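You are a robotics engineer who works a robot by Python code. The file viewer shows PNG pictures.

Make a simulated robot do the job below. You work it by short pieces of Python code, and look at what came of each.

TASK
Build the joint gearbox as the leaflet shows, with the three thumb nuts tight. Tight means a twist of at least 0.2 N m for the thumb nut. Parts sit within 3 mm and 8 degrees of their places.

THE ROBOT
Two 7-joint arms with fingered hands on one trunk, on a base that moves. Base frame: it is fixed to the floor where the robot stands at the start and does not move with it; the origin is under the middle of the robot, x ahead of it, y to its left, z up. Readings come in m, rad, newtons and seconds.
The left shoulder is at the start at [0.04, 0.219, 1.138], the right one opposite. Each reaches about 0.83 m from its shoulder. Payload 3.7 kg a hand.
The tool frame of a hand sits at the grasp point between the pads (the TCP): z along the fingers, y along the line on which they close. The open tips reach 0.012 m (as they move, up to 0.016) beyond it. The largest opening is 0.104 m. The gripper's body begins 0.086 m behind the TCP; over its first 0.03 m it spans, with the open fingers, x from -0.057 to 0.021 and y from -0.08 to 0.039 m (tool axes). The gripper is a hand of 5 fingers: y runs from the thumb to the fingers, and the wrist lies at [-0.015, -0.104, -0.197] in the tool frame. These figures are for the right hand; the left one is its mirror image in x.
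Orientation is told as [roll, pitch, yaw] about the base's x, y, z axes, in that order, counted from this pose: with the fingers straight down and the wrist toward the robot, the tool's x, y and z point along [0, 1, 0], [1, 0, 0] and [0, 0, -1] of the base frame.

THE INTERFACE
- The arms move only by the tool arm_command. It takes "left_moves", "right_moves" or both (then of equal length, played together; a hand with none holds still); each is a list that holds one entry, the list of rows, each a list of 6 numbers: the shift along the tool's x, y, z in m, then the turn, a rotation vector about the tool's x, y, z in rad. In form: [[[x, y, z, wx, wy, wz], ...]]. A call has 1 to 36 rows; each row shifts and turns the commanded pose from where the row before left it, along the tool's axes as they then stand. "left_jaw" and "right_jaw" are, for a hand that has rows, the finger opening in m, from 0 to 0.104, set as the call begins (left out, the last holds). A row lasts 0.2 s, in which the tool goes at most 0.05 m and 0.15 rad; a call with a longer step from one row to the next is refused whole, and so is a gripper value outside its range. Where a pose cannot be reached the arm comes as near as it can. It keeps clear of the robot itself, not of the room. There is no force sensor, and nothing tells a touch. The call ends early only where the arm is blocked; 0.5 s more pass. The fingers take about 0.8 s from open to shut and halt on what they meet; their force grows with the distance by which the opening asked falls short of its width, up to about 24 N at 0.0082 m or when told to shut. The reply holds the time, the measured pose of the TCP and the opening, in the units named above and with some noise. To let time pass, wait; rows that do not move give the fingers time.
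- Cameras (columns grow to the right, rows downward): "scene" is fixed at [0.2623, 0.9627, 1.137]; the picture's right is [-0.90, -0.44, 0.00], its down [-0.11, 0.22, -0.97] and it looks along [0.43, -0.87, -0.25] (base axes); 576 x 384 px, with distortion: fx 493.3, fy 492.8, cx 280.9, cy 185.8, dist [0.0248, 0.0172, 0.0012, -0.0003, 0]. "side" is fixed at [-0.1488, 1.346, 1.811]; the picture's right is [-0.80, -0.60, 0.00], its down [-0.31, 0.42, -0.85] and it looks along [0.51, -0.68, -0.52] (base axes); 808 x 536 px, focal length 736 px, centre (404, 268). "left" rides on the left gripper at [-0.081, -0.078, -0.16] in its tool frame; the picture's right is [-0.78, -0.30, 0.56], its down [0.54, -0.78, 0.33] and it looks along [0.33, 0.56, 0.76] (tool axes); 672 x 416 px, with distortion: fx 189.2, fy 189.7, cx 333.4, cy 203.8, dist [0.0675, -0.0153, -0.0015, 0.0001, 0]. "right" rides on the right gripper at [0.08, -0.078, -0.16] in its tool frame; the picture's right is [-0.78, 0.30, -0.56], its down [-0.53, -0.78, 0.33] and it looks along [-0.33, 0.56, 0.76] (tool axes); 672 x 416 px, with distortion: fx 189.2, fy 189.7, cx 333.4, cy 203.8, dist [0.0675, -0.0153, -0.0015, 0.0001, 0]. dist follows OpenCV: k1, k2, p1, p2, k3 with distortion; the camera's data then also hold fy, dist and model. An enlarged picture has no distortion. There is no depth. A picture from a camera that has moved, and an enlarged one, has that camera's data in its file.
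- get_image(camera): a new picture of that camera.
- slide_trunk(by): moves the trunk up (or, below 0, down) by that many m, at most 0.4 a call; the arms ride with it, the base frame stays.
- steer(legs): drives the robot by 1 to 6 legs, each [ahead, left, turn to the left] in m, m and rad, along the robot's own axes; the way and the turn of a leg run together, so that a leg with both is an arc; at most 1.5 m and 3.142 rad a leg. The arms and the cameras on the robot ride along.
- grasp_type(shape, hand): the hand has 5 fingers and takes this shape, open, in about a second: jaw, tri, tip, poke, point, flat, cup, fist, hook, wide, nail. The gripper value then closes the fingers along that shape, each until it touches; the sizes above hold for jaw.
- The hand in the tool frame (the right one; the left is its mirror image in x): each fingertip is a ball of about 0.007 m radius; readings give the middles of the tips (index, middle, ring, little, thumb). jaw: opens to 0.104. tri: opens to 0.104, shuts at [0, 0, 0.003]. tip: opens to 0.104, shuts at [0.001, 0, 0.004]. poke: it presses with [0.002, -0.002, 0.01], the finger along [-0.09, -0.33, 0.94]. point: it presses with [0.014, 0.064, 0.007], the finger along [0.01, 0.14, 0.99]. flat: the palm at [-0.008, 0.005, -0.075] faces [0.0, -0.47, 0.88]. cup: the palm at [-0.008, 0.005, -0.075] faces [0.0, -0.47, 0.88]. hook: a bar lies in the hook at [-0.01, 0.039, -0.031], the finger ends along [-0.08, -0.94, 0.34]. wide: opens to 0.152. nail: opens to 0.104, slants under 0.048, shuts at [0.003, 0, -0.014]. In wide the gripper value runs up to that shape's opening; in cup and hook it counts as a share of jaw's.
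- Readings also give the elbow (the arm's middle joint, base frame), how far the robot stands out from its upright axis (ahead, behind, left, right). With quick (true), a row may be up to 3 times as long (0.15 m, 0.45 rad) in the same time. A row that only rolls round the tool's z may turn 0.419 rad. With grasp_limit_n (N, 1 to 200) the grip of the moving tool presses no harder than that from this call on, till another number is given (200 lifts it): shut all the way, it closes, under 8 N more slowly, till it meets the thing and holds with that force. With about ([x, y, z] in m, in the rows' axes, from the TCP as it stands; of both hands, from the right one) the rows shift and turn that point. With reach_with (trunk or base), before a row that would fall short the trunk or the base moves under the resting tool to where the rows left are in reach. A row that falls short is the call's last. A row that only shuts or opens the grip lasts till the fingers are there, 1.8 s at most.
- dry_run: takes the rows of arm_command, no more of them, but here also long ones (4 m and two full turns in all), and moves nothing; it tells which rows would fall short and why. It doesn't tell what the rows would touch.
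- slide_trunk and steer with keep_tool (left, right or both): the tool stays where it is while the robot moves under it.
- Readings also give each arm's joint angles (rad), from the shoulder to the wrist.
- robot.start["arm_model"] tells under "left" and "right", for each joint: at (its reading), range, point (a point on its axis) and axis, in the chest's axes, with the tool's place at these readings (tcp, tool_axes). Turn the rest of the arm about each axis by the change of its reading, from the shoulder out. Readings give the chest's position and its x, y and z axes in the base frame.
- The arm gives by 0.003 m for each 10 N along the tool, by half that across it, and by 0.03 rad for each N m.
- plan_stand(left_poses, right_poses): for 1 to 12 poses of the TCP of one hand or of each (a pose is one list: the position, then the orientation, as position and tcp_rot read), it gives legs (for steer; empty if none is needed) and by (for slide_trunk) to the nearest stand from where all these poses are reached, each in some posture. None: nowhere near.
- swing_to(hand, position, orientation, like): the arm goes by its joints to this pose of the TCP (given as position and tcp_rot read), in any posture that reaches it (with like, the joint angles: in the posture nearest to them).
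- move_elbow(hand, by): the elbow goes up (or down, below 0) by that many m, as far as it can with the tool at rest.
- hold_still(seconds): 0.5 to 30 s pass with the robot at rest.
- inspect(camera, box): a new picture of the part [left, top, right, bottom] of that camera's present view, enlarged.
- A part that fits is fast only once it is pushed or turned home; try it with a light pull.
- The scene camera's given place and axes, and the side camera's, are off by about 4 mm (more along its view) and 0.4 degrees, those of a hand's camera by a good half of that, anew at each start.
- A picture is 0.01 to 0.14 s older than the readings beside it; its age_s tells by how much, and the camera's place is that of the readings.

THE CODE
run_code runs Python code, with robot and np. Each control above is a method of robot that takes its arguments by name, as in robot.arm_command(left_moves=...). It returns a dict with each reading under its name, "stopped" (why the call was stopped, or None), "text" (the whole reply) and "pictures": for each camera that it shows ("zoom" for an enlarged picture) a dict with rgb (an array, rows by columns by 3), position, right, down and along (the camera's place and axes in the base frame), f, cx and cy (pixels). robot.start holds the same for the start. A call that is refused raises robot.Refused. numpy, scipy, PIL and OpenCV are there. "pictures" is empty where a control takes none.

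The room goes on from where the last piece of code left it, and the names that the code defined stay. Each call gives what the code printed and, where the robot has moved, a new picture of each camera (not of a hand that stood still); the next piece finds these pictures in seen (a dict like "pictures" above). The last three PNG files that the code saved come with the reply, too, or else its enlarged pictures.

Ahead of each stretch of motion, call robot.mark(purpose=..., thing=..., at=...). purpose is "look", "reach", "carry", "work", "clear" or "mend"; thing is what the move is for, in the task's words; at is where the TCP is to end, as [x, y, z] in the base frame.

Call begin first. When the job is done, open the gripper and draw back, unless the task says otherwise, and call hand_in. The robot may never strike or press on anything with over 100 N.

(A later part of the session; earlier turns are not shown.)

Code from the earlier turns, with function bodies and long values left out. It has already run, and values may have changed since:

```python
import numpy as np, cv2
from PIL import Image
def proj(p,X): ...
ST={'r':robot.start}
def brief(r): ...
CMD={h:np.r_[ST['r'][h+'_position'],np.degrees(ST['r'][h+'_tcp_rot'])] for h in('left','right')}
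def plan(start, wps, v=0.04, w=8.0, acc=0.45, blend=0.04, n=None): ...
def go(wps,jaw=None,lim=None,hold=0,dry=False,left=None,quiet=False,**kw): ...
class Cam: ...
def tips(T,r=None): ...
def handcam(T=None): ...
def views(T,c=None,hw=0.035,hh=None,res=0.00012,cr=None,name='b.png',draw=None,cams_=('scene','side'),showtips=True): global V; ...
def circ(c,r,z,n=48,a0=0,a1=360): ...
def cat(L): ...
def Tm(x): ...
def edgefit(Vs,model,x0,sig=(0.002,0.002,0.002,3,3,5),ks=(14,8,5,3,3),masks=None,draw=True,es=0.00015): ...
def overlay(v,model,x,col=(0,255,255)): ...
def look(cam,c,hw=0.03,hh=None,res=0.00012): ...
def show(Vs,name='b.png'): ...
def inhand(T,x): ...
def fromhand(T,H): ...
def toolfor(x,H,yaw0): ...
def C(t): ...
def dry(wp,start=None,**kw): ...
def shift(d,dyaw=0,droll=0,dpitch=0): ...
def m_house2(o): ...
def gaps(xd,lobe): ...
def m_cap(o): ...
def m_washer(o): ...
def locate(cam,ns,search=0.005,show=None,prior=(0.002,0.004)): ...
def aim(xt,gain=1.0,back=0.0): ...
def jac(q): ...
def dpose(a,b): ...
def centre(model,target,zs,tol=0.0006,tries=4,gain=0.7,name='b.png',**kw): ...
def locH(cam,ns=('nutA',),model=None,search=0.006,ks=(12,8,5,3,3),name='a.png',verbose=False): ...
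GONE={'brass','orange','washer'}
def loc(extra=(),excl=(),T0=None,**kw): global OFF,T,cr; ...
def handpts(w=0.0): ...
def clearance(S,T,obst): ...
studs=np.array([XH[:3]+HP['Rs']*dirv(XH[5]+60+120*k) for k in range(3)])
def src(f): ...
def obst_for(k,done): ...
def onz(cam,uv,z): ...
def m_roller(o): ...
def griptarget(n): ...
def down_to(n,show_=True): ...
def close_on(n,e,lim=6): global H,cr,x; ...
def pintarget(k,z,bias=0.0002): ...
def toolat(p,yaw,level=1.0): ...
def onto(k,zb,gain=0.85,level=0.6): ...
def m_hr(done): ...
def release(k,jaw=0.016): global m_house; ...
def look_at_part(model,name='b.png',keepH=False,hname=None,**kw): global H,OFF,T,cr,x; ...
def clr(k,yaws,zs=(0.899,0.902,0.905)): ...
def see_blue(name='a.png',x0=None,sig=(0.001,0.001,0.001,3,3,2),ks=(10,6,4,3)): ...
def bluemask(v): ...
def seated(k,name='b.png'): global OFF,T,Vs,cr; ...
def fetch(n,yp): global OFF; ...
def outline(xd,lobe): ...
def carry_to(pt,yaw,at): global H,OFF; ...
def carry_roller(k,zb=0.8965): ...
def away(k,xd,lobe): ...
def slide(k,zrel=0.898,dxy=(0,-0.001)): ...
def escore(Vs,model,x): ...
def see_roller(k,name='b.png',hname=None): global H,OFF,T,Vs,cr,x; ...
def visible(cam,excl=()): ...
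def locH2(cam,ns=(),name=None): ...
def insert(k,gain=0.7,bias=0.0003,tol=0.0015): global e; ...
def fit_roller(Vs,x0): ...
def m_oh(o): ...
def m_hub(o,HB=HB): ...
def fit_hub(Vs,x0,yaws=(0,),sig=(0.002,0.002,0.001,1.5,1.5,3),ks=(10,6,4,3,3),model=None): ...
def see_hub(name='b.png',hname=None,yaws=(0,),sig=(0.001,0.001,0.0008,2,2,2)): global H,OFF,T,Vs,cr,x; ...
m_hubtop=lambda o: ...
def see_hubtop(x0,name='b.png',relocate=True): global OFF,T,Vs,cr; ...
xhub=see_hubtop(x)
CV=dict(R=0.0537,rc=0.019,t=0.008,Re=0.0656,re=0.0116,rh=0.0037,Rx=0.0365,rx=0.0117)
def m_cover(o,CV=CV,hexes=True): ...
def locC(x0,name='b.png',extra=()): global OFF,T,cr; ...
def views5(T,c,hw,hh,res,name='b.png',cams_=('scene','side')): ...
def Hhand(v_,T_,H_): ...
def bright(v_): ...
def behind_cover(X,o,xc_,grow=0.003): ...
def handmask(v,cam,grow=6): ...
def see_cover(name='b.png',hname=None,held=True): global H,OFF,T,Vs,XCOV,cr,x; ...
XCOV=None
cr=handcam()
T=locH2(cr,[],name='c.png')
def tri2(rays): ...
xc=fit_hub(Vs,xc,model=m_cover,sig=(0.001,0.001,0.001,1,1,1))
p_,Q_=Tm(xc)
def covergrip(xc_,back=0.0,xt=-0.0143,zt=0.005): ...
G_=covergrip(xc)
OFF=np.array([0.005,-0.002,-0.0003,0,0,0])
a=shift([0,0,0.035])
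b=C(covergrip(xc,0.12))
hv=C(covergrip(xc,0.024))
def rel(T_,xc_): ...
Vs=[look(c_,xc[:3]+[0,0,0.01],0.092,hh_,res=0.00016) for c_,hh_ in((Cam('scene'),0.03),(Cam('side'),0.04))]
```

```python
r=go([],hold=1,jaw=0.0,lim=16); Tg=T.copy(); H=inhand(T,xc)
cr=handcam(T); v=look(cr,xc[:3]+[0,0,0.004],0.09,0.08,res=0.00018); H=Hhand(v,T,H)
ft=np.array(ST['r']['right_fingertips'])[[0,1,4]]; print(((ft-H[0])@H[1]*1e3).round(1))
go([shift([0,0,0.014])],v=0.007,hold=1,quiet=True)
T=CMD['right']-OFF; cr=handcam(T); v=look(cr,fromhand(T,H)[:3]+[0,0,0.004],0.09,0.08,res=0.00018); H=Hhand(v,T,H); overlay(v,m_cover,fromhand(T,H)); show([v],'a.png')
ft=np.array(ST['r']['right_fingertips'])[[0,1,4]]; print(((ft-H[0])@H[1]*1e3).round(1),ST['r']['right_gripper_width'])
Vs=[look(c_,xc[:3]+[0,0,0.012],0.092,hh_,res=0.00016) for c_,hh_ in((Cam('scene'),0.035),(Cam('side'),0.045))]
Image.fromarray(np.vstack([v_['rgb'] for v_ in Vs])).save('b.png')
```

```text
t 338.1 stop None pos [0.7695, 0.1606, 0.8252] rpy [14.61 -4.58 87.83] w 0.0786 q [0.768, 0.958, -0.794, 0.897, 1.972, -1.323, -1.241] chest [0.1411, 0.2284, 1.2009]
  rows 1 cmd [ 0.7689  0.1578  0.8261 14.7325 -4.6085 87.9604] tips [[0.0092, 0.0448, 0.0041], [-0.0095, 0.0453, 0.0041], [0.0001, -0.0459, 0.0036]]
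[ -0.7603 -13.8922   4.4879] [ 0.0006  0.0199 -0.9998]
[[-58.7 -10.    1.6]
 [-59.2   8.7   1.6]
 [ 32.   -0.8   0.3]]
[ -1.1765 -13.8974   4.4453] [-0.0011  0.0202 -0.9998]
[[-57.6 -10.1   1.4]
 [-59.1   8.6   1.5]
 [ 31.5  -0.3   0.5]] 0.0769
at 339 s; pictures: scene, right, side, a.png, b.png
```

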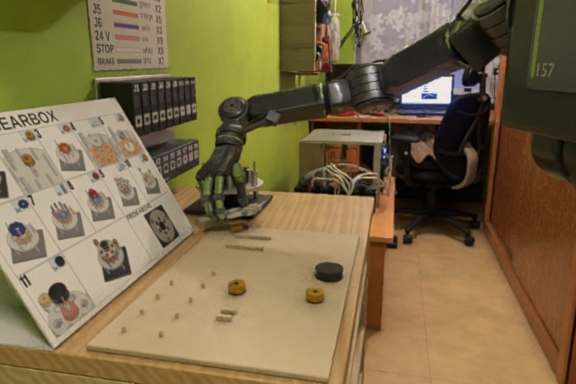

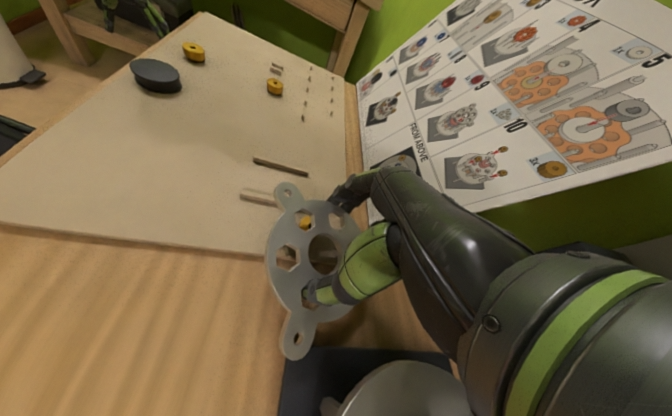

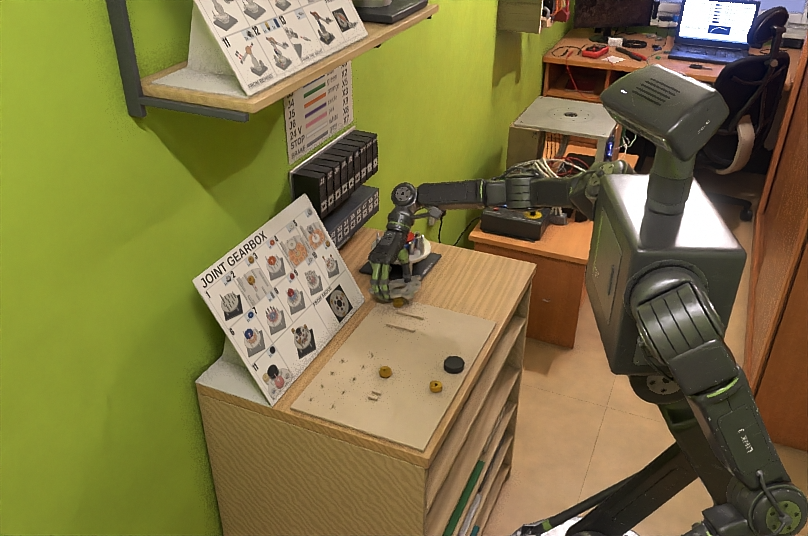

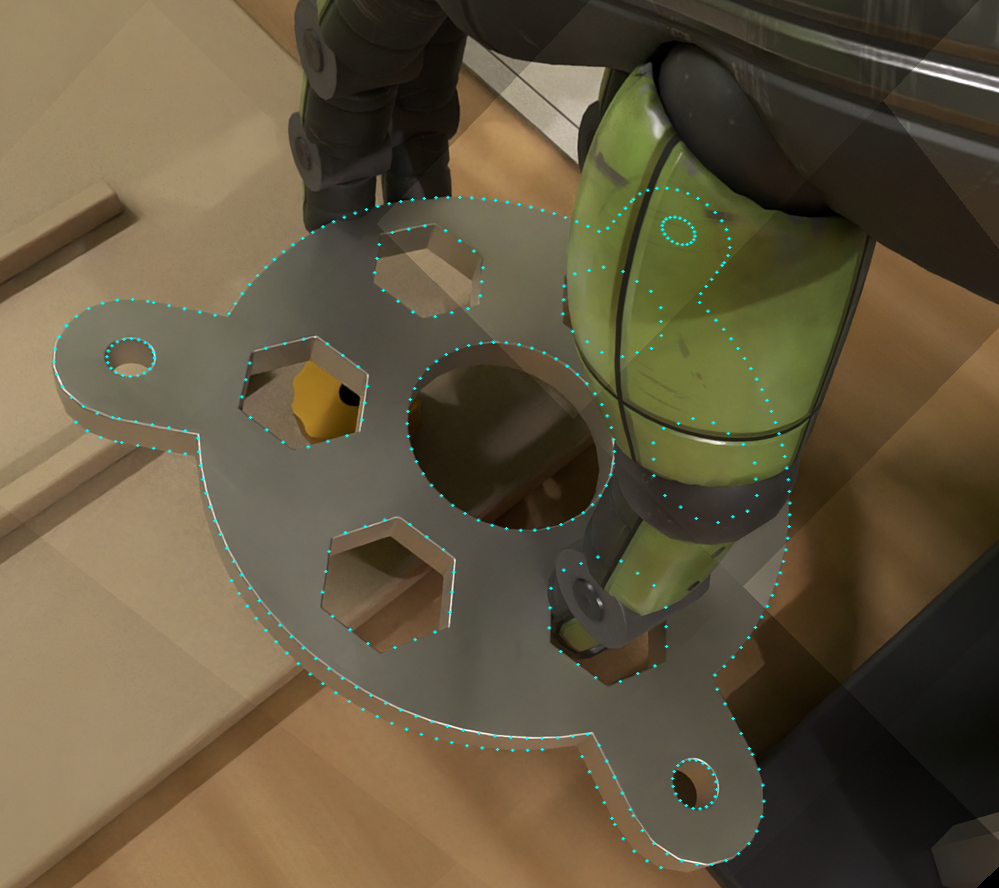

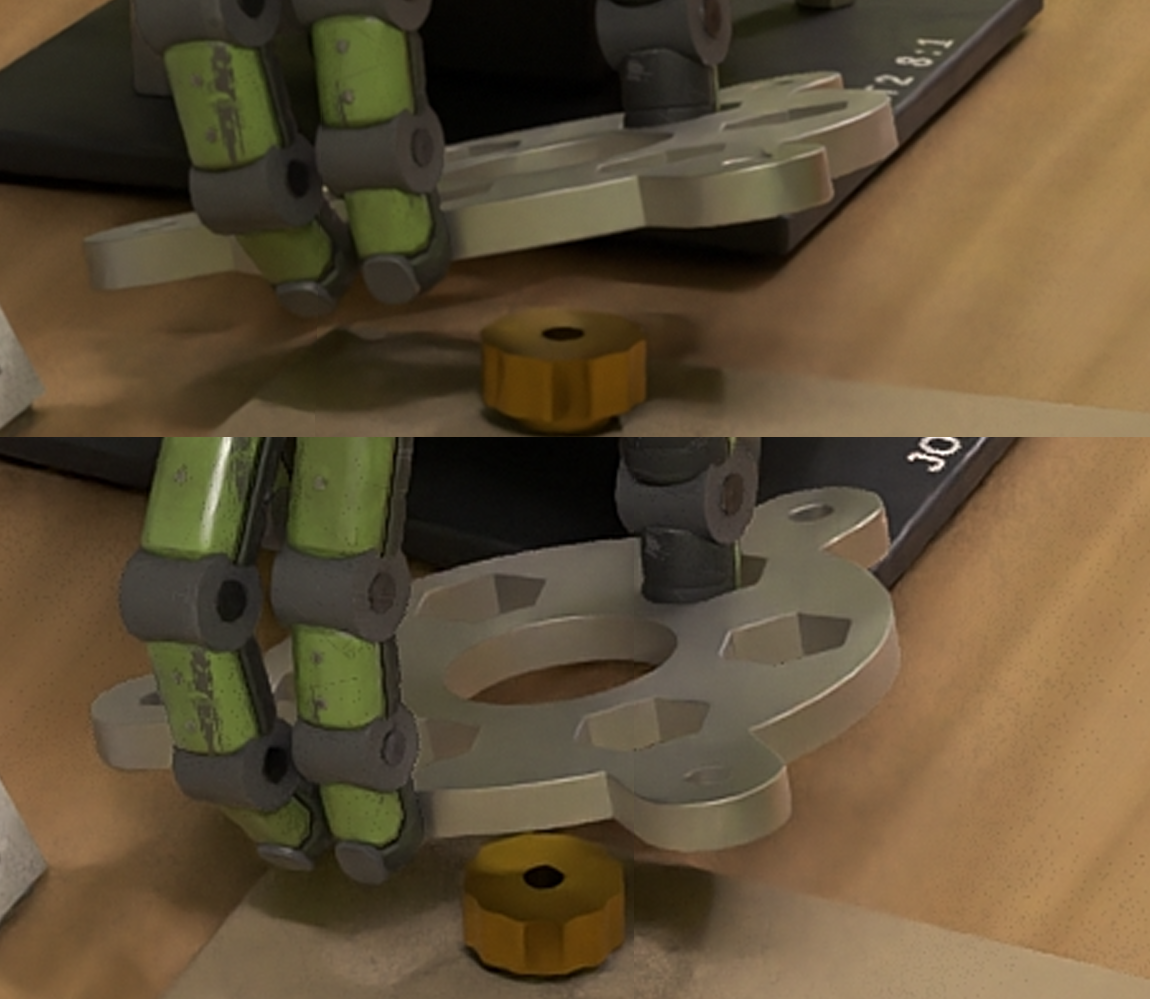

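```python
x=fromhand(T,H); print(x)
CT=np.array([0.8601,0.0135,0.894,0,0,-178.05]); OFF=np.array([0.0053,-0.0022,-0.0003,0,0,0])
def TC(p,yaw,y0): return C(toolfor(np.r_[p,0,0,yaw],H,y0))
a=TC([0.762,0.145,0.945],-112,68); b=TC([0.8601,0.0135,0.950],-178.05,2); hv=TC([0.8601,0.0135,0.923],-178.05,2)
wp=[(a,0.022),b,(hv,0.01)]; kw=dict(v=0.025,w=7,acc=0.35,blend=[0.03,0.014])
print(dry(wp+[hv-[0,0,0.028,0,0,0]],v=0.04)); ps=plan(CMD['right'],wp,**kw); print(len(ps))
robot.mark(purpose='carry',thing='cover',at=[float(v) for v in toolfor(CT+[0,0,0.004,0,0,0],H,2)[:3]])
go(wp,hold=2,**kw)
def see_cover(name='b.png',hname=None,held=True):
    global cr,T,OFF,x,H,Vs,XCOV
    cr=handcam(); XCOV=fromhand(CMD['right']-OFF*[1,1,1,0,0,0],H) if held else x
    T=locH2(cr,[],name=hname); OFF=CMD['right']-T; x0=fromhand(T,H) if held else x
    Vs=[look(c_,x0[:3]+[0,0,0.0],0.086,hh_,res=0.00016) for c_,hh_ in((cr,0.08),(Cam('scene'),0.035),(Cam('side'),0.05))]
    x=fit_hub(Vs,x0,model=m_cover,sig=(0.0015,0.0015,0.001,2,2,1.5),ks=(8,5,3,3))
    if held: H=inhand(T,x)
    for v in Vs:
        for s_ in studs:
            for q in proj(v,circ(s_,0.003,0.9135,16)[0]): cv2.circle(v['rgb'],(int(q[0]),int(q[1])),1,(255,0,255),-1)
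    Image.fromarray(np.vstack([v['rgb'] for v in Vs[1:]])).save(name); Image.fromarray(Vs[0]['rgb']).save('c.png')
    p1,Q1=Tm(x); ears=np.array([p1+Q1@[CV['Re']*np.cos((j-1)*2*np.pi/3),CV['Re']*np.sin((j-1)*2*np.pi/3),0] for j in range(3)])
    d_=x-CT; d_[5]=(d_[5]+180)%360-180
    print(' off',d_*[1e3,1e3,1e3,1,1,1],'H',H[0]*1e3,H[1][:,2]); print(' ears off',np.round((ears[:,:2]-np.array(studs)[:,:2])*1e3,2).tolist(),'z',ears[:,2])
see_cover(hname='a.png')
```

```text
[  0.7622   0.1485   0.8341 -14.7568   3.6646 -91.6002]
(17, 'every row is in reach')
18
t 343.5 stop None pos [0.8786, 0.0125, 0.9261] rpy [-0.06 -1.2   1.72] w 0.0764 q [0.691, 1.382, -0.792, 1.44, 1.002, -0.923, 0.742] chest [0.1416, 0.2275, 1.204]
  rows 20 cmd [ 0.8792  0.0129  0.9274 -0.0656 -1.1569  1.6798] tips [[0.0092, 0.0437, 0.0042], [-0.0095, 0.0453, 0.0041], [0.0002, -0.0451, 0.0026]]
T [ 0.874   0.0144  0.9265 -0.239  -1.124   1.441 ] cmd-T [ 5.2 -1.5  0.9  0.2 -0.   0.2] res 0.07
fit [   0.8601    0.0133    0.9218   -0.4159    0.3914 -178.6218] 1.022
 off [-0.0456 -0.1934 27.7592 -0.4159  0.3914 -0.5718] H [ -0.6855 -14.0332   4.4974] [-0.0114  0.0128 -0.9999]
 ears off [[0.53, -0.81], [-0.06, 0.16], [-0.6, -0.84]] z [0.9224 0.9213 0.9216]
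at 344 s; pictures: scene, right, side, a.png, b.png, c.png
```

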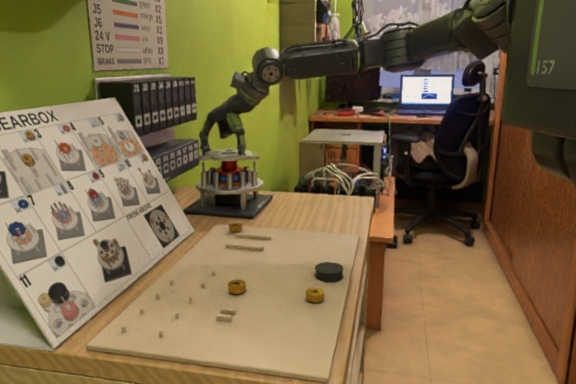

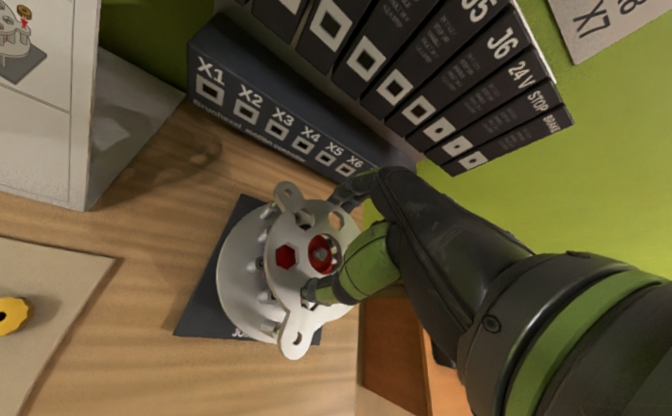

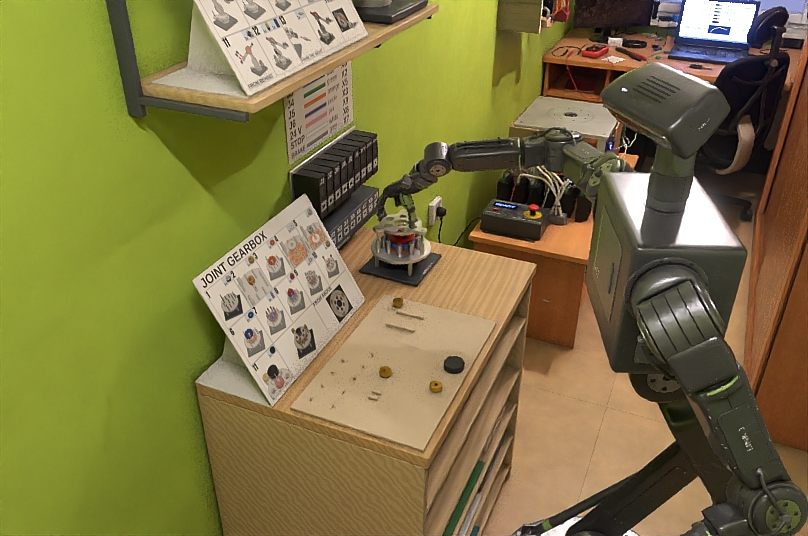

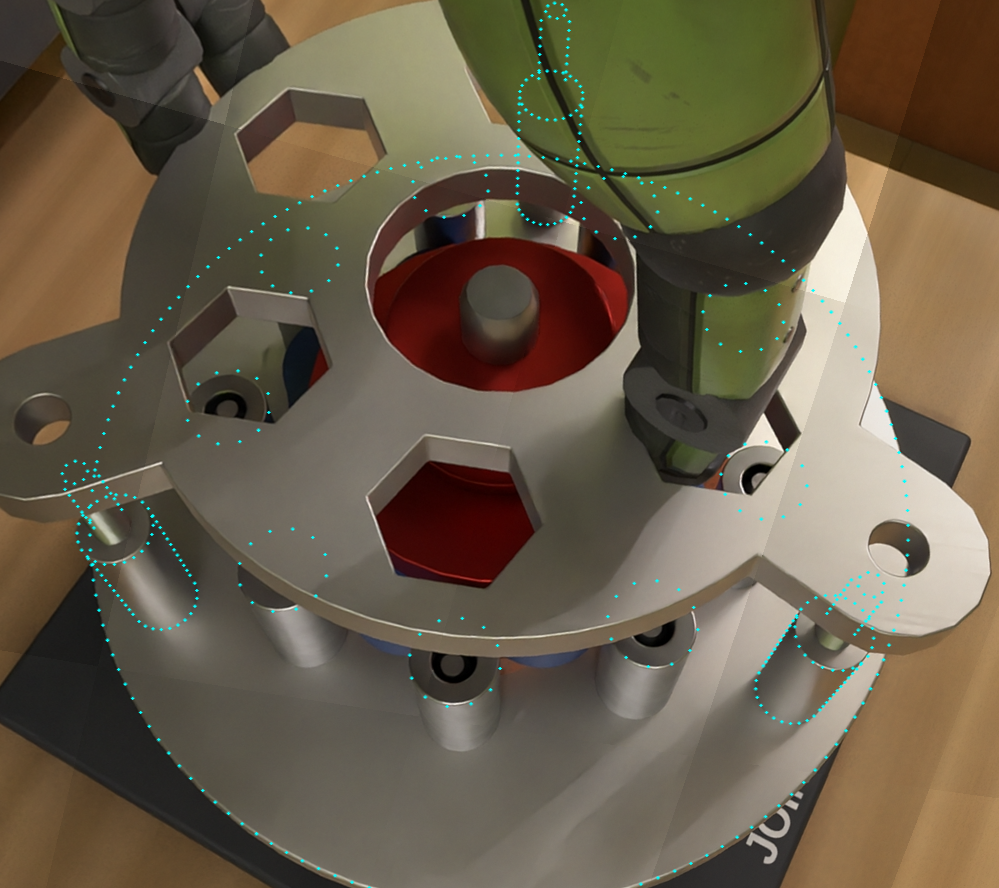

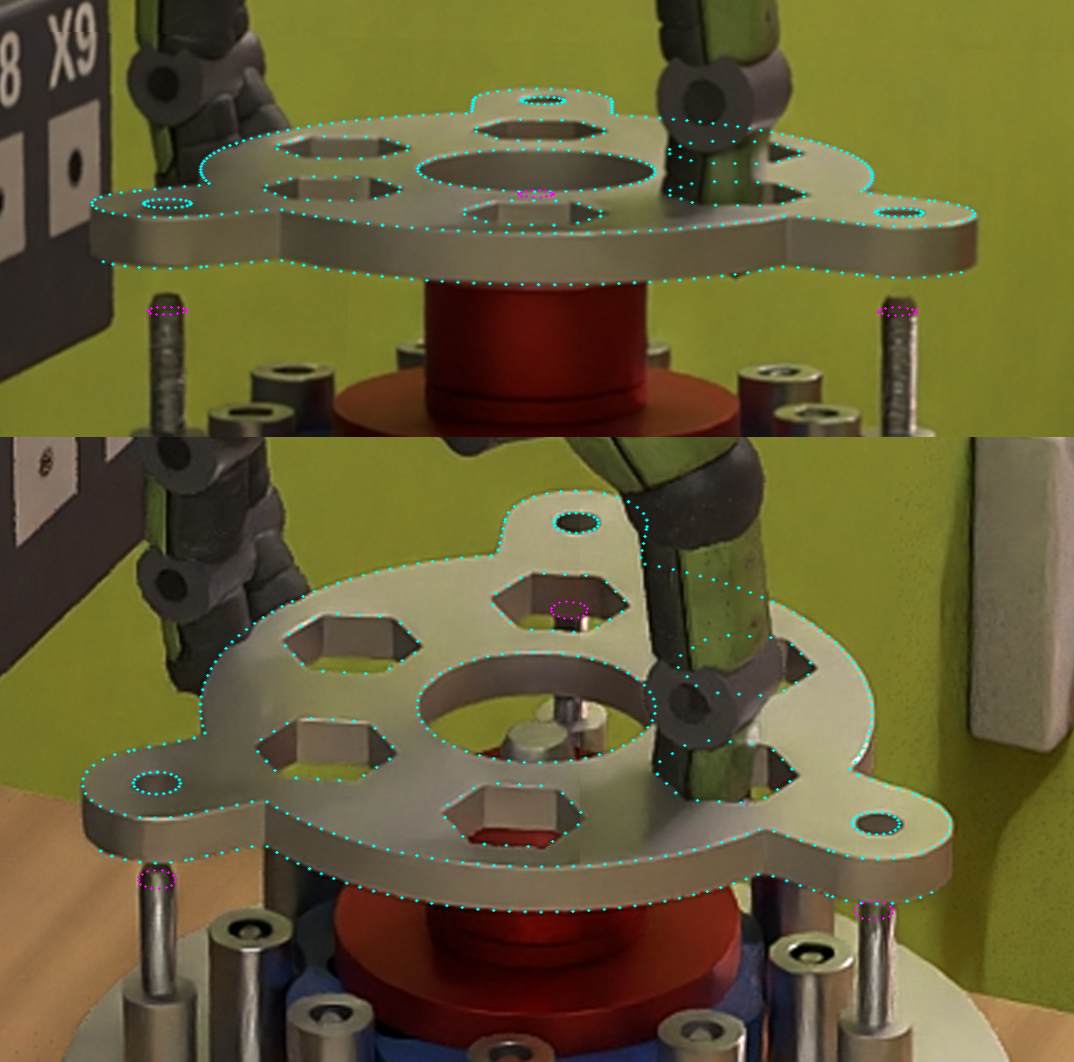

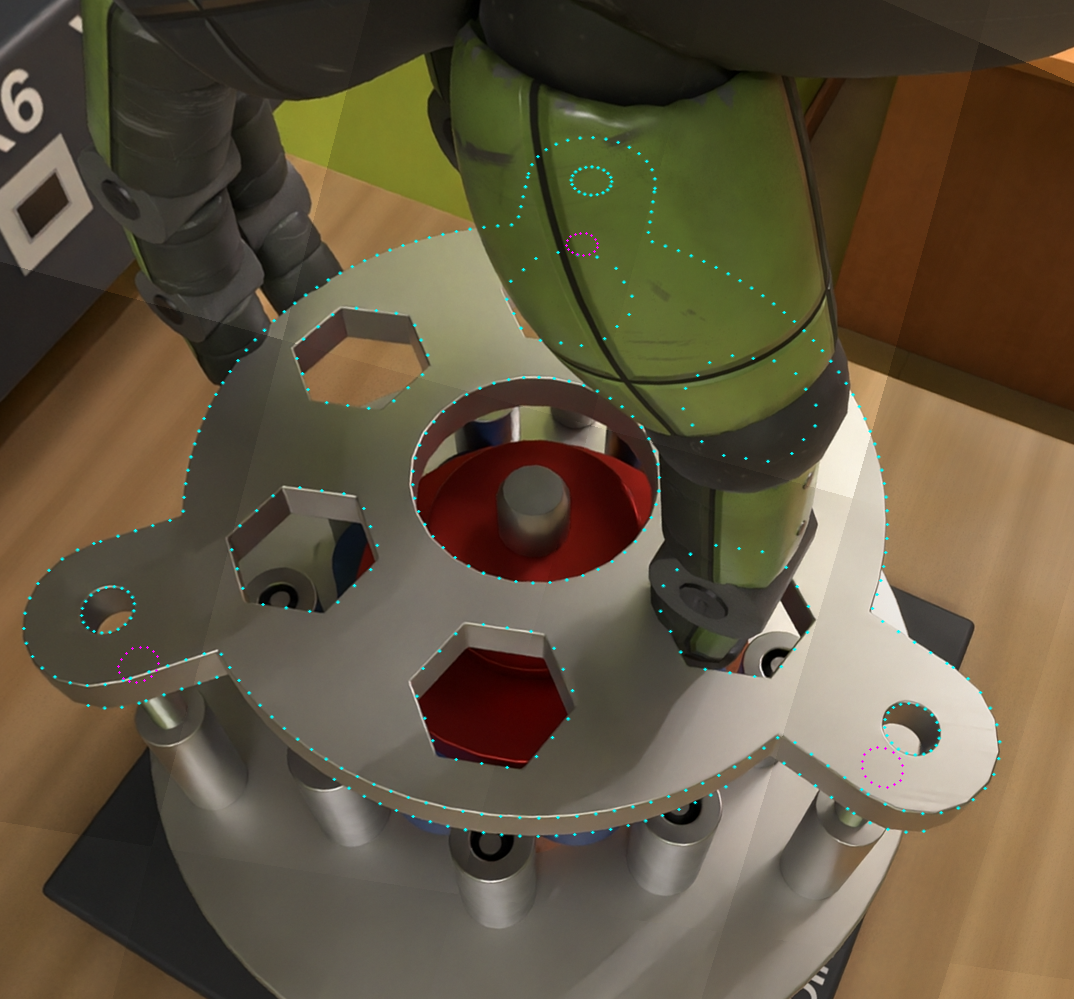

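```python
tgt=np.r_[CT[:2]+[0,-0.0003],0.9168,0,0,CT[5]]; d=toolfor(tgt,H,2)-T; d[3:5]*=0.7; print(d*[1e3,1e3,1e3,1,1,1])
go([CMD['right']+d],v=0.004,hold=1,quiet=True); see_cover()
```

```text
[ 0.0655  0.0673 -5.0599 -0.2909  0.2743  0.5772]
T [ 0.8739  0.016   0.9205 -0.6407 -0.7453  2.1234] cmd-T [ 5.4 -3.1  1.8  0.3 -0.1  0.1] res 0.1
fit [   0.8595    0.0149    0.9166   -0.266    -0.0656 -177.9677] 0.987
 off [-0.606   1.4279 22.6016 -0.266  -0.0656  0.0823] H [ -0.5404 -14.4514   3.7356] [-0.0158  0.0141 -0.9998]
 ears off [[-0.69, 1.17], [-0.6, 1.03], [-0.53, 1.18]] z [0.9168 0.9167 0.9163]
at 345 s; pictures: scene, right, side, b.png, c.png
```

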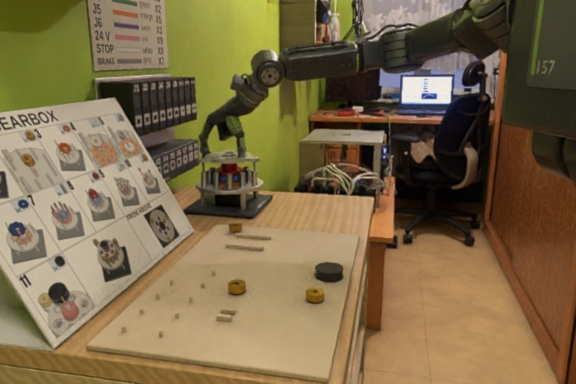

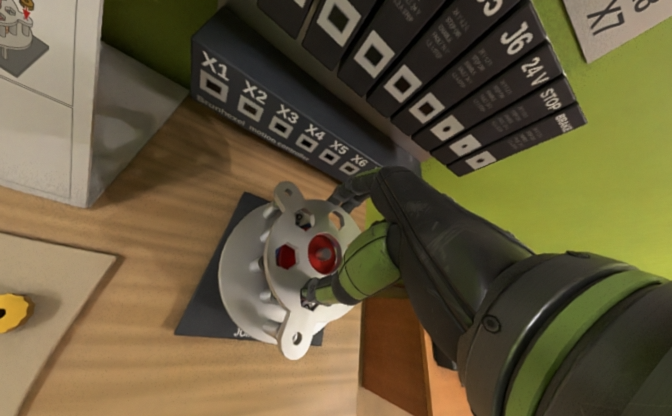

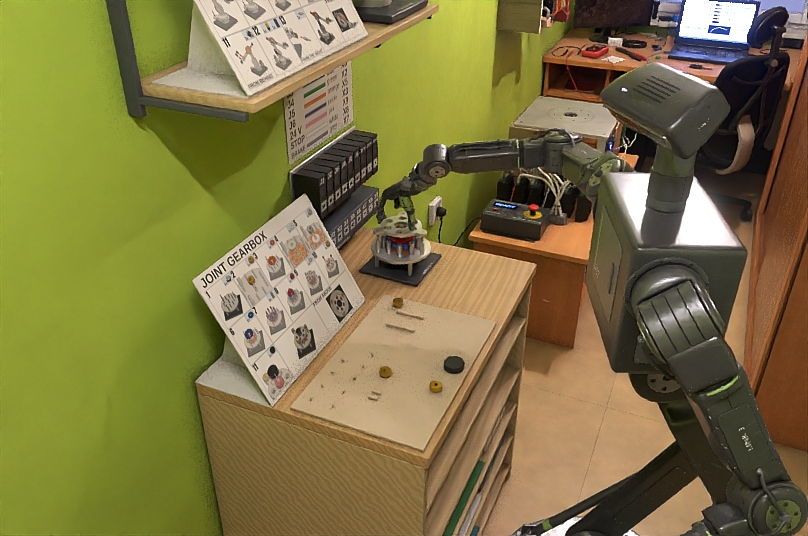

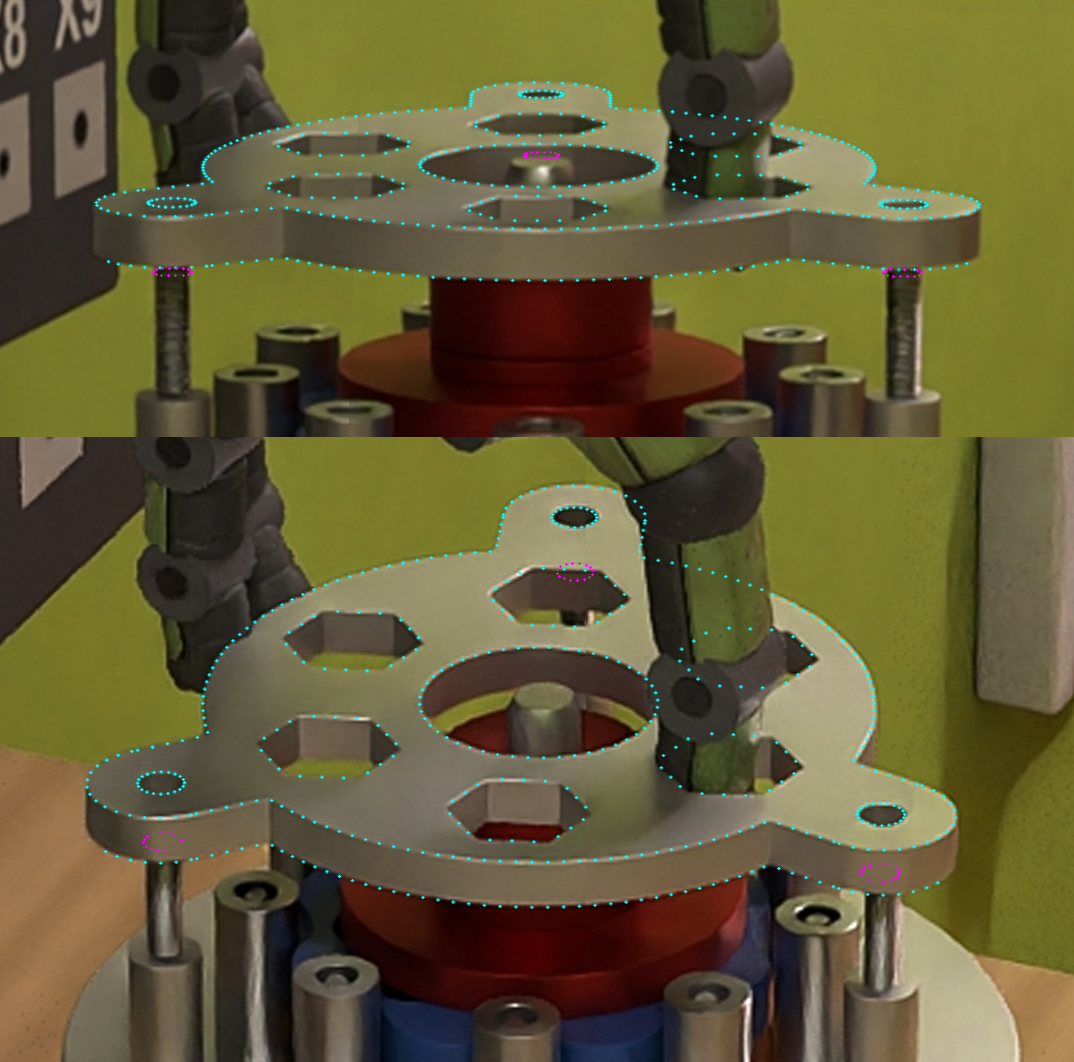

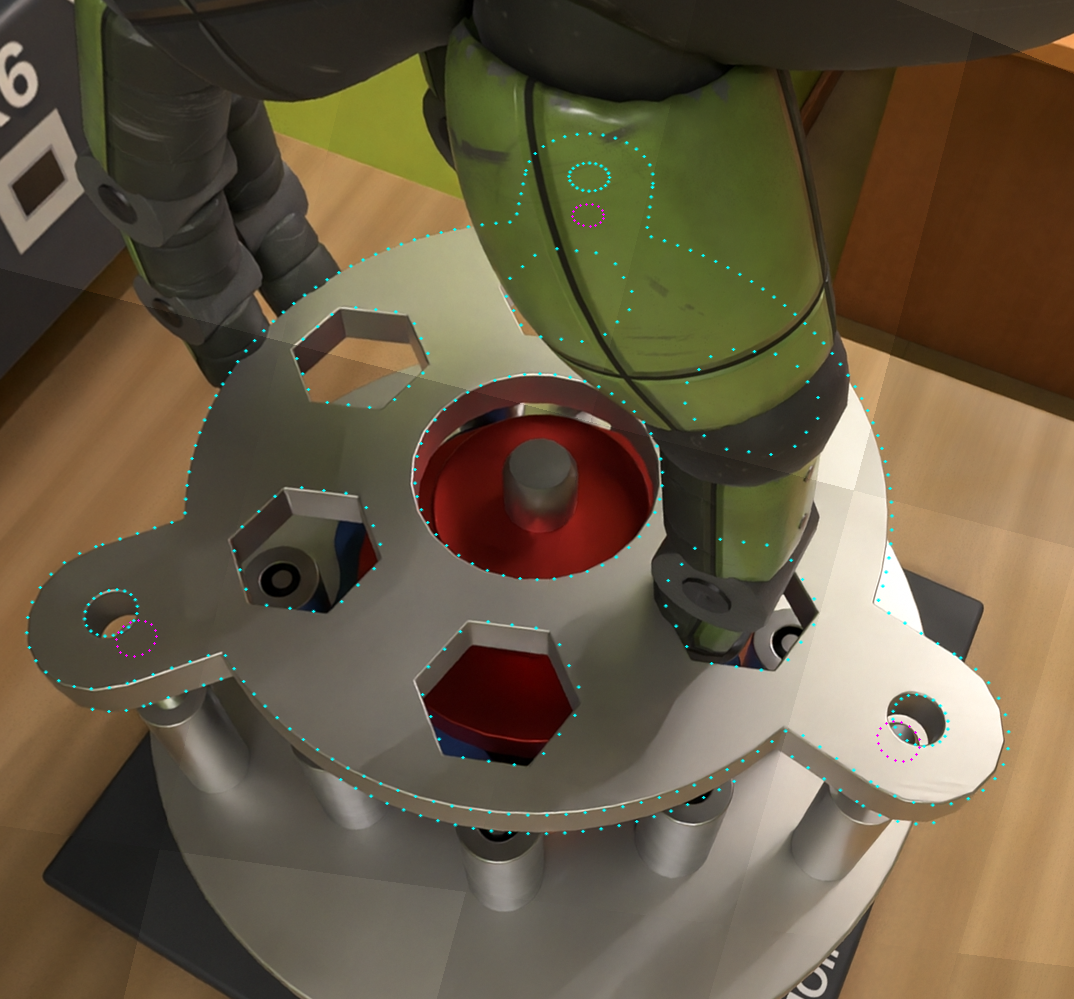

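```python
xa=edgefit(Vs[1:],m_cover,x,sig=(0.002,0.002,0.001,1,1,1),ks=(4,3,3),draw=False); print('fixed cams',(xa-CT)*[1e3,1e3,1e3,1,1,1])
Hc=Hhand(Vs[0],T,H); print('hand cam',(fromhand(T,Hc)-CT)*[1e3,1e3,1e3,1,1,1])
for i in range(2): T=locH(cr,[],ks=(6,4,3),name='a.png')
print('hand cam',(fromhand(T,Hc)-CT)*[1e3,1e3,1e3,1,1,1])
vv=[]
for c_ in (np.r_[studs[1][:2],0.918],np.r_[xhub[:2],0.92]):
    v=look(cr,c_,0.024 if c_[0]>0.85 else 0.012,res=0.00008 if c_[0]>0.85 else 0.00004)
    overlay(v,m_cover,fromhand(T,Hc)); overlay(v,lambda o:cat([circ((0,0),0.0018,0,24),circ((0,0),0.003,-0.002,24)]),np.r_[studs[1][:2],0.9155,0,0,0],col=(255,0,255)); overlay(v,m_hubtop,xhub,col=(255,255,0)); vv.append(v)
show(vv,'b.png')
```

```text
fixed cams [-0.5043  1.1103 22.5233 -0.2676 -0.0249  0.0809]
[ -0.6958 -13.8151   4.6602] [-0.01    0.0188 -0.9998]
hand cam [ 0.0479  1.2863 21.6871  0.0709 -0.331   0.0753]
T [ 0.8739  0.0161  0.9205 -0.6565 -0.7273  2.1278] cmd-T [ 5.3 -3.1  1.9  0.3 -0.2  0.1] res 0.1
T [ 0.8739  0.0161  0.9205 -0.6434 -0.7488  2.1228] cmd-T [ 5.4 -3.1  1.8  0.3 -0.1  0.1] res 0.1
hand cam [ 0.0476  1.2962 21.6913  0.0736 -0.3274  0.0747]
at 345 s; pictures: a.png, b.png
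```

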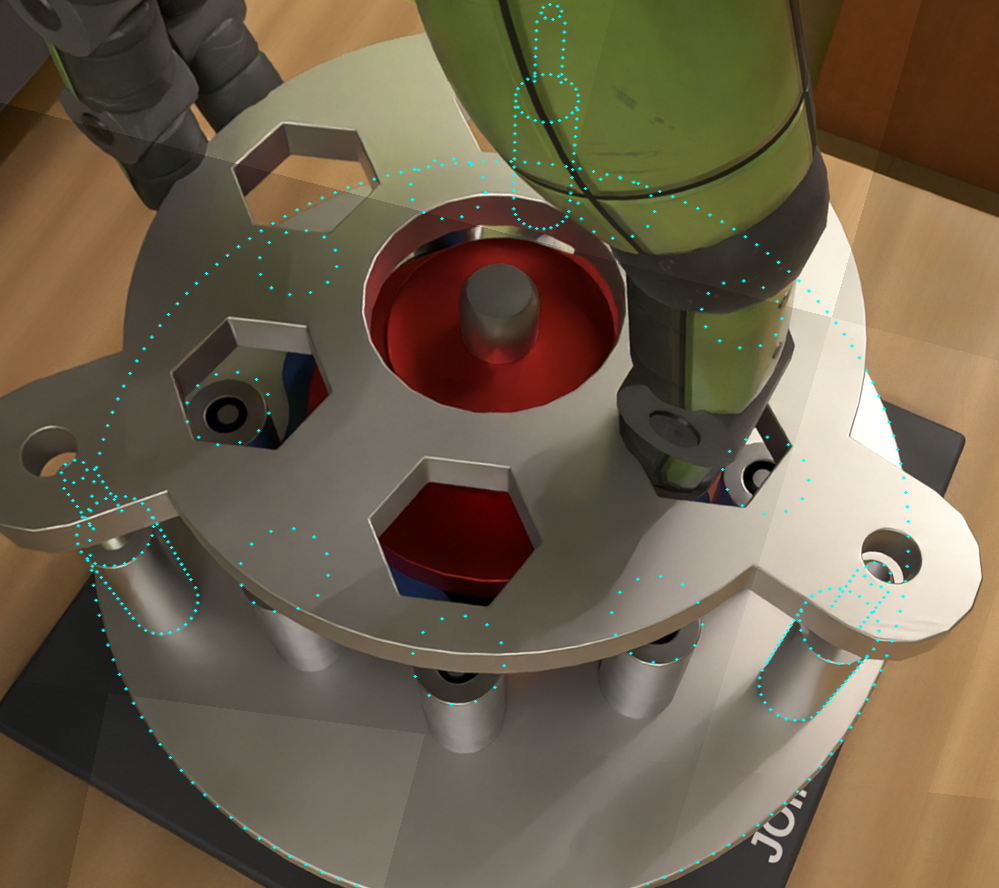

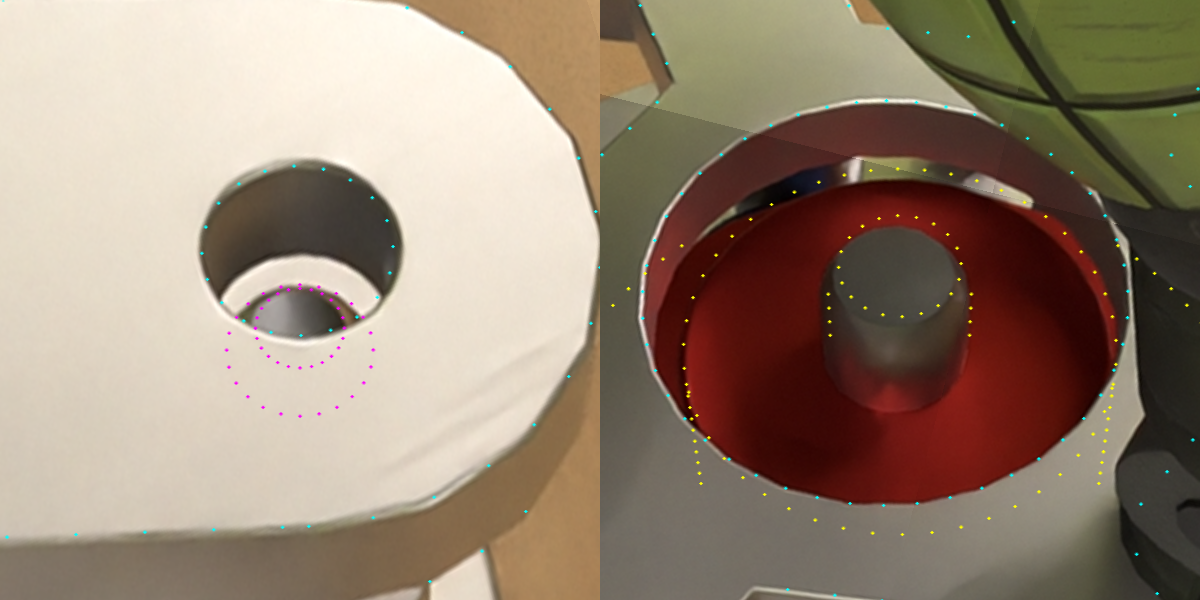

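```python
H=Hc
go([shift([0,-0.0008,-0.0003]),shift([0,-0.001,-0.0052])],v=0.0025,blend=0.0005,hold=1,quiet=True)
def see_cover2(x0,name='b.png',sig=(0.001,0.001,0.002,2,2,1)):
    global x,Vs
    Vs=[look(c_,np.array(x0[:3]),0.086,hh_,res=0.00016) for c_,hh_ in((Cam('scene'),0.035),(Cam('side'),0.05))]
    x=fit_hub(Vs,x0,model=m_cover,sig=sig,ks=(12,8,5,3,3)); Image.fromarray(np.vstack([v['rgb'] for v in Vs])).save(name)
    d_=x-CT; d_[5]=(d_[5]+180)%360-180; print(' off',d_*[1e3,1e3,1e3,1,1,1])
see_cover2(np.r_[CT[:2],0.9118,0,0,CT[5]]); brief(ST['r'])
```

```text
fit [   0.8598    0.0131    0.9109   -0.1396   -0.0813 -178.    ] 0.727
 off [-0.3404 -0.391  16.8934 -0.1396 -0.0813  0.05  ]
t 346.2 stop None pos [0.8791, 0.012, 0.9148] rpy [-0.23 -0.74  2.01] w 0.0761 q [0.681, 1.368, -0.798, 1.419, 1.002, -0.906, 0.728] chest [0.1416, 0.2276, 1.204]
at 346 s; pictures: scene, right, side, b.png
```

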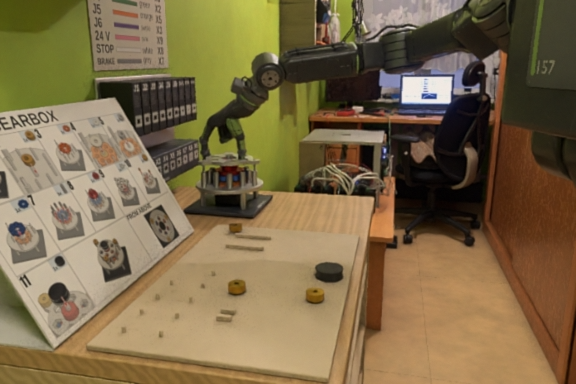

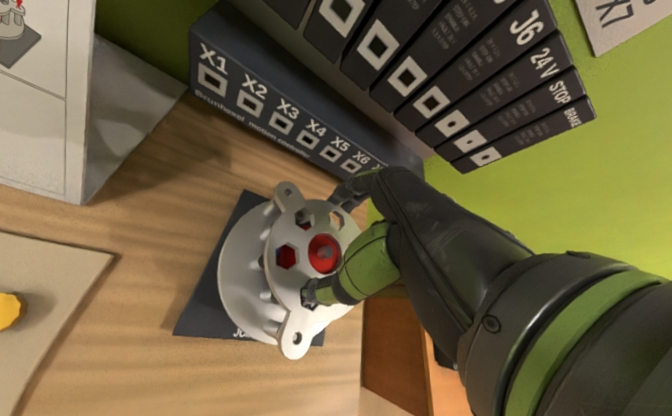

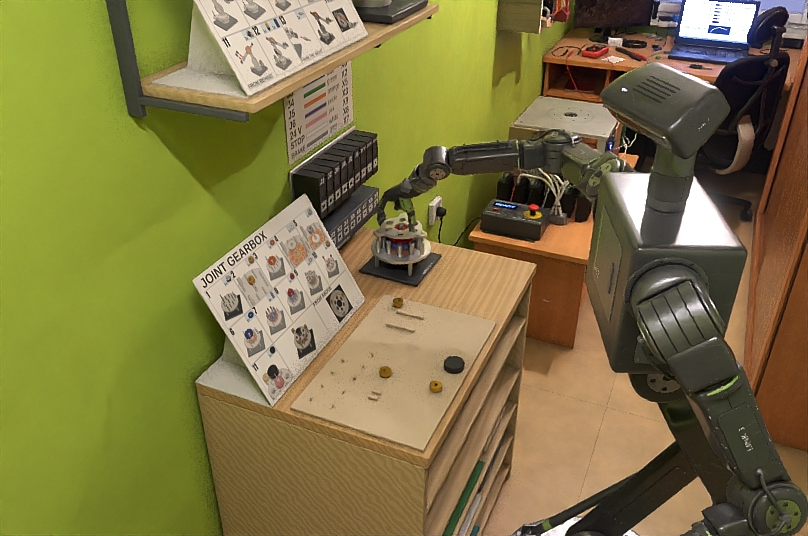

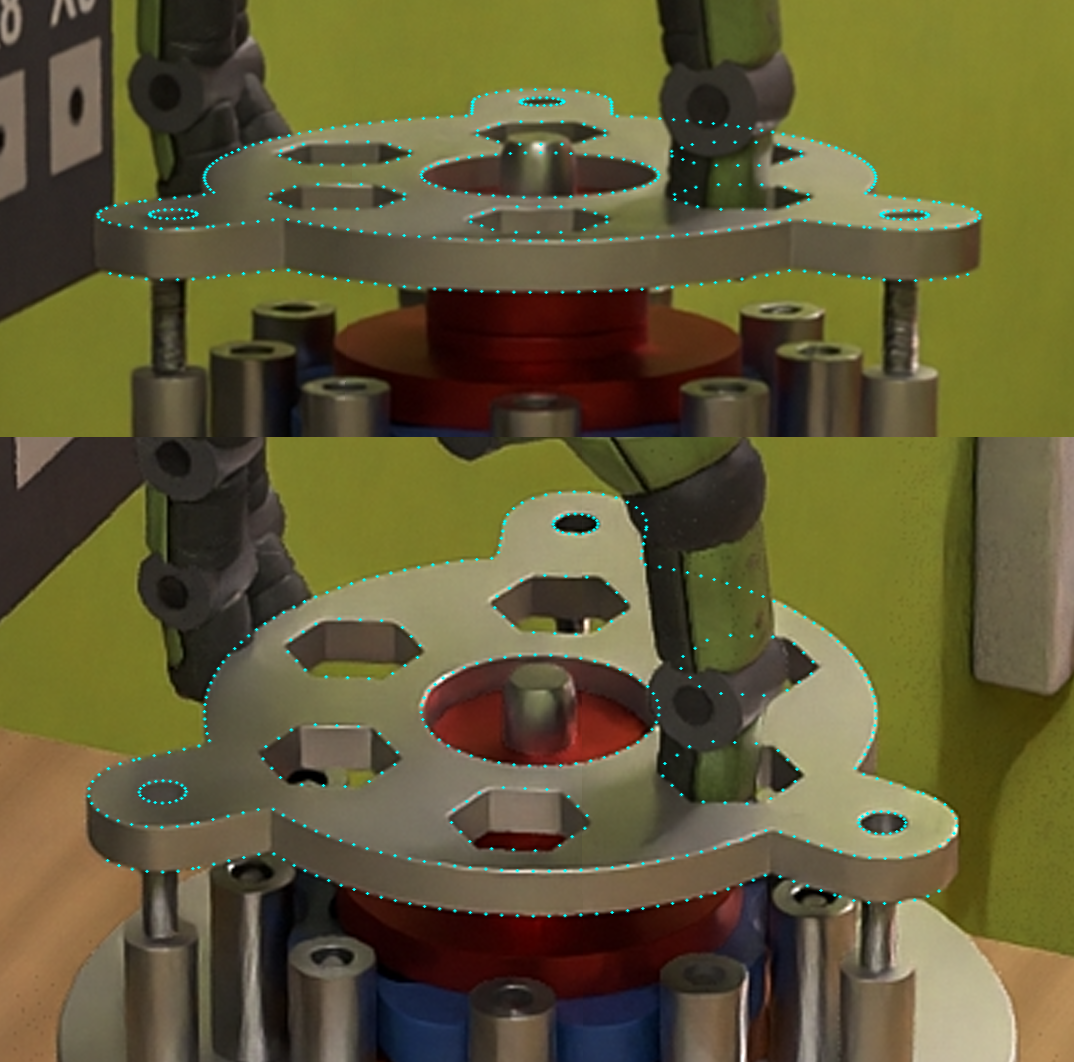

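```python
go([shift([0.0002,0,-0.0112])],v=0.005,quiet=True); see_cover2(np.r_[CT[:2],0.8997,0,0,CT[5]],name='a.png')
assert abs(x[2]-0.8997)<0.0018 and np.abs(x[3:5]).max()<1.2
robot.mark(purpose='clear',thing='cover',at=[0.874,0.014,0.95])
go([],hold=1,jaw=0.0845); see_cover2(np.r_[CT[:2],0.894,0,0,CT[5]])
```

```text
fit [   0.86      0.0134    0.9009   -0.2493   -0.0586 -177.7817] 0.63
 off [-0.0803 -0.1379  6.9291 -0.2493 -0.0586  0.2683]
t 348.5 stop None pos [0.8797, 0.0139, 0.9041] rpy [-0.23 -0.8   2.29] w 0.0844 q [0.665, 1.358, -0.805, 1.408, 0.99, -0.885, 0.737] chest [0.1414, 0.2276, 1.204]
  rows 1 cmd [ 0.8794  0.012   0.906  -0.3565 -0.8826  2.257 ] tips [[0.0092, 0.0479, 0.0041], [-0.0093, 0.0492, 0.0041], [-0.0004, -0.05, 0.0031]]
fit [   0.8592    0.0135    0.8942    0.0596    0.0488 -177.9465] 0.597
 off [-0.9318  0.0018  0.1703  0.0596  0.0488  0.1035]
at 349 s; pictures: scene, right, side, a.png, b.png
```

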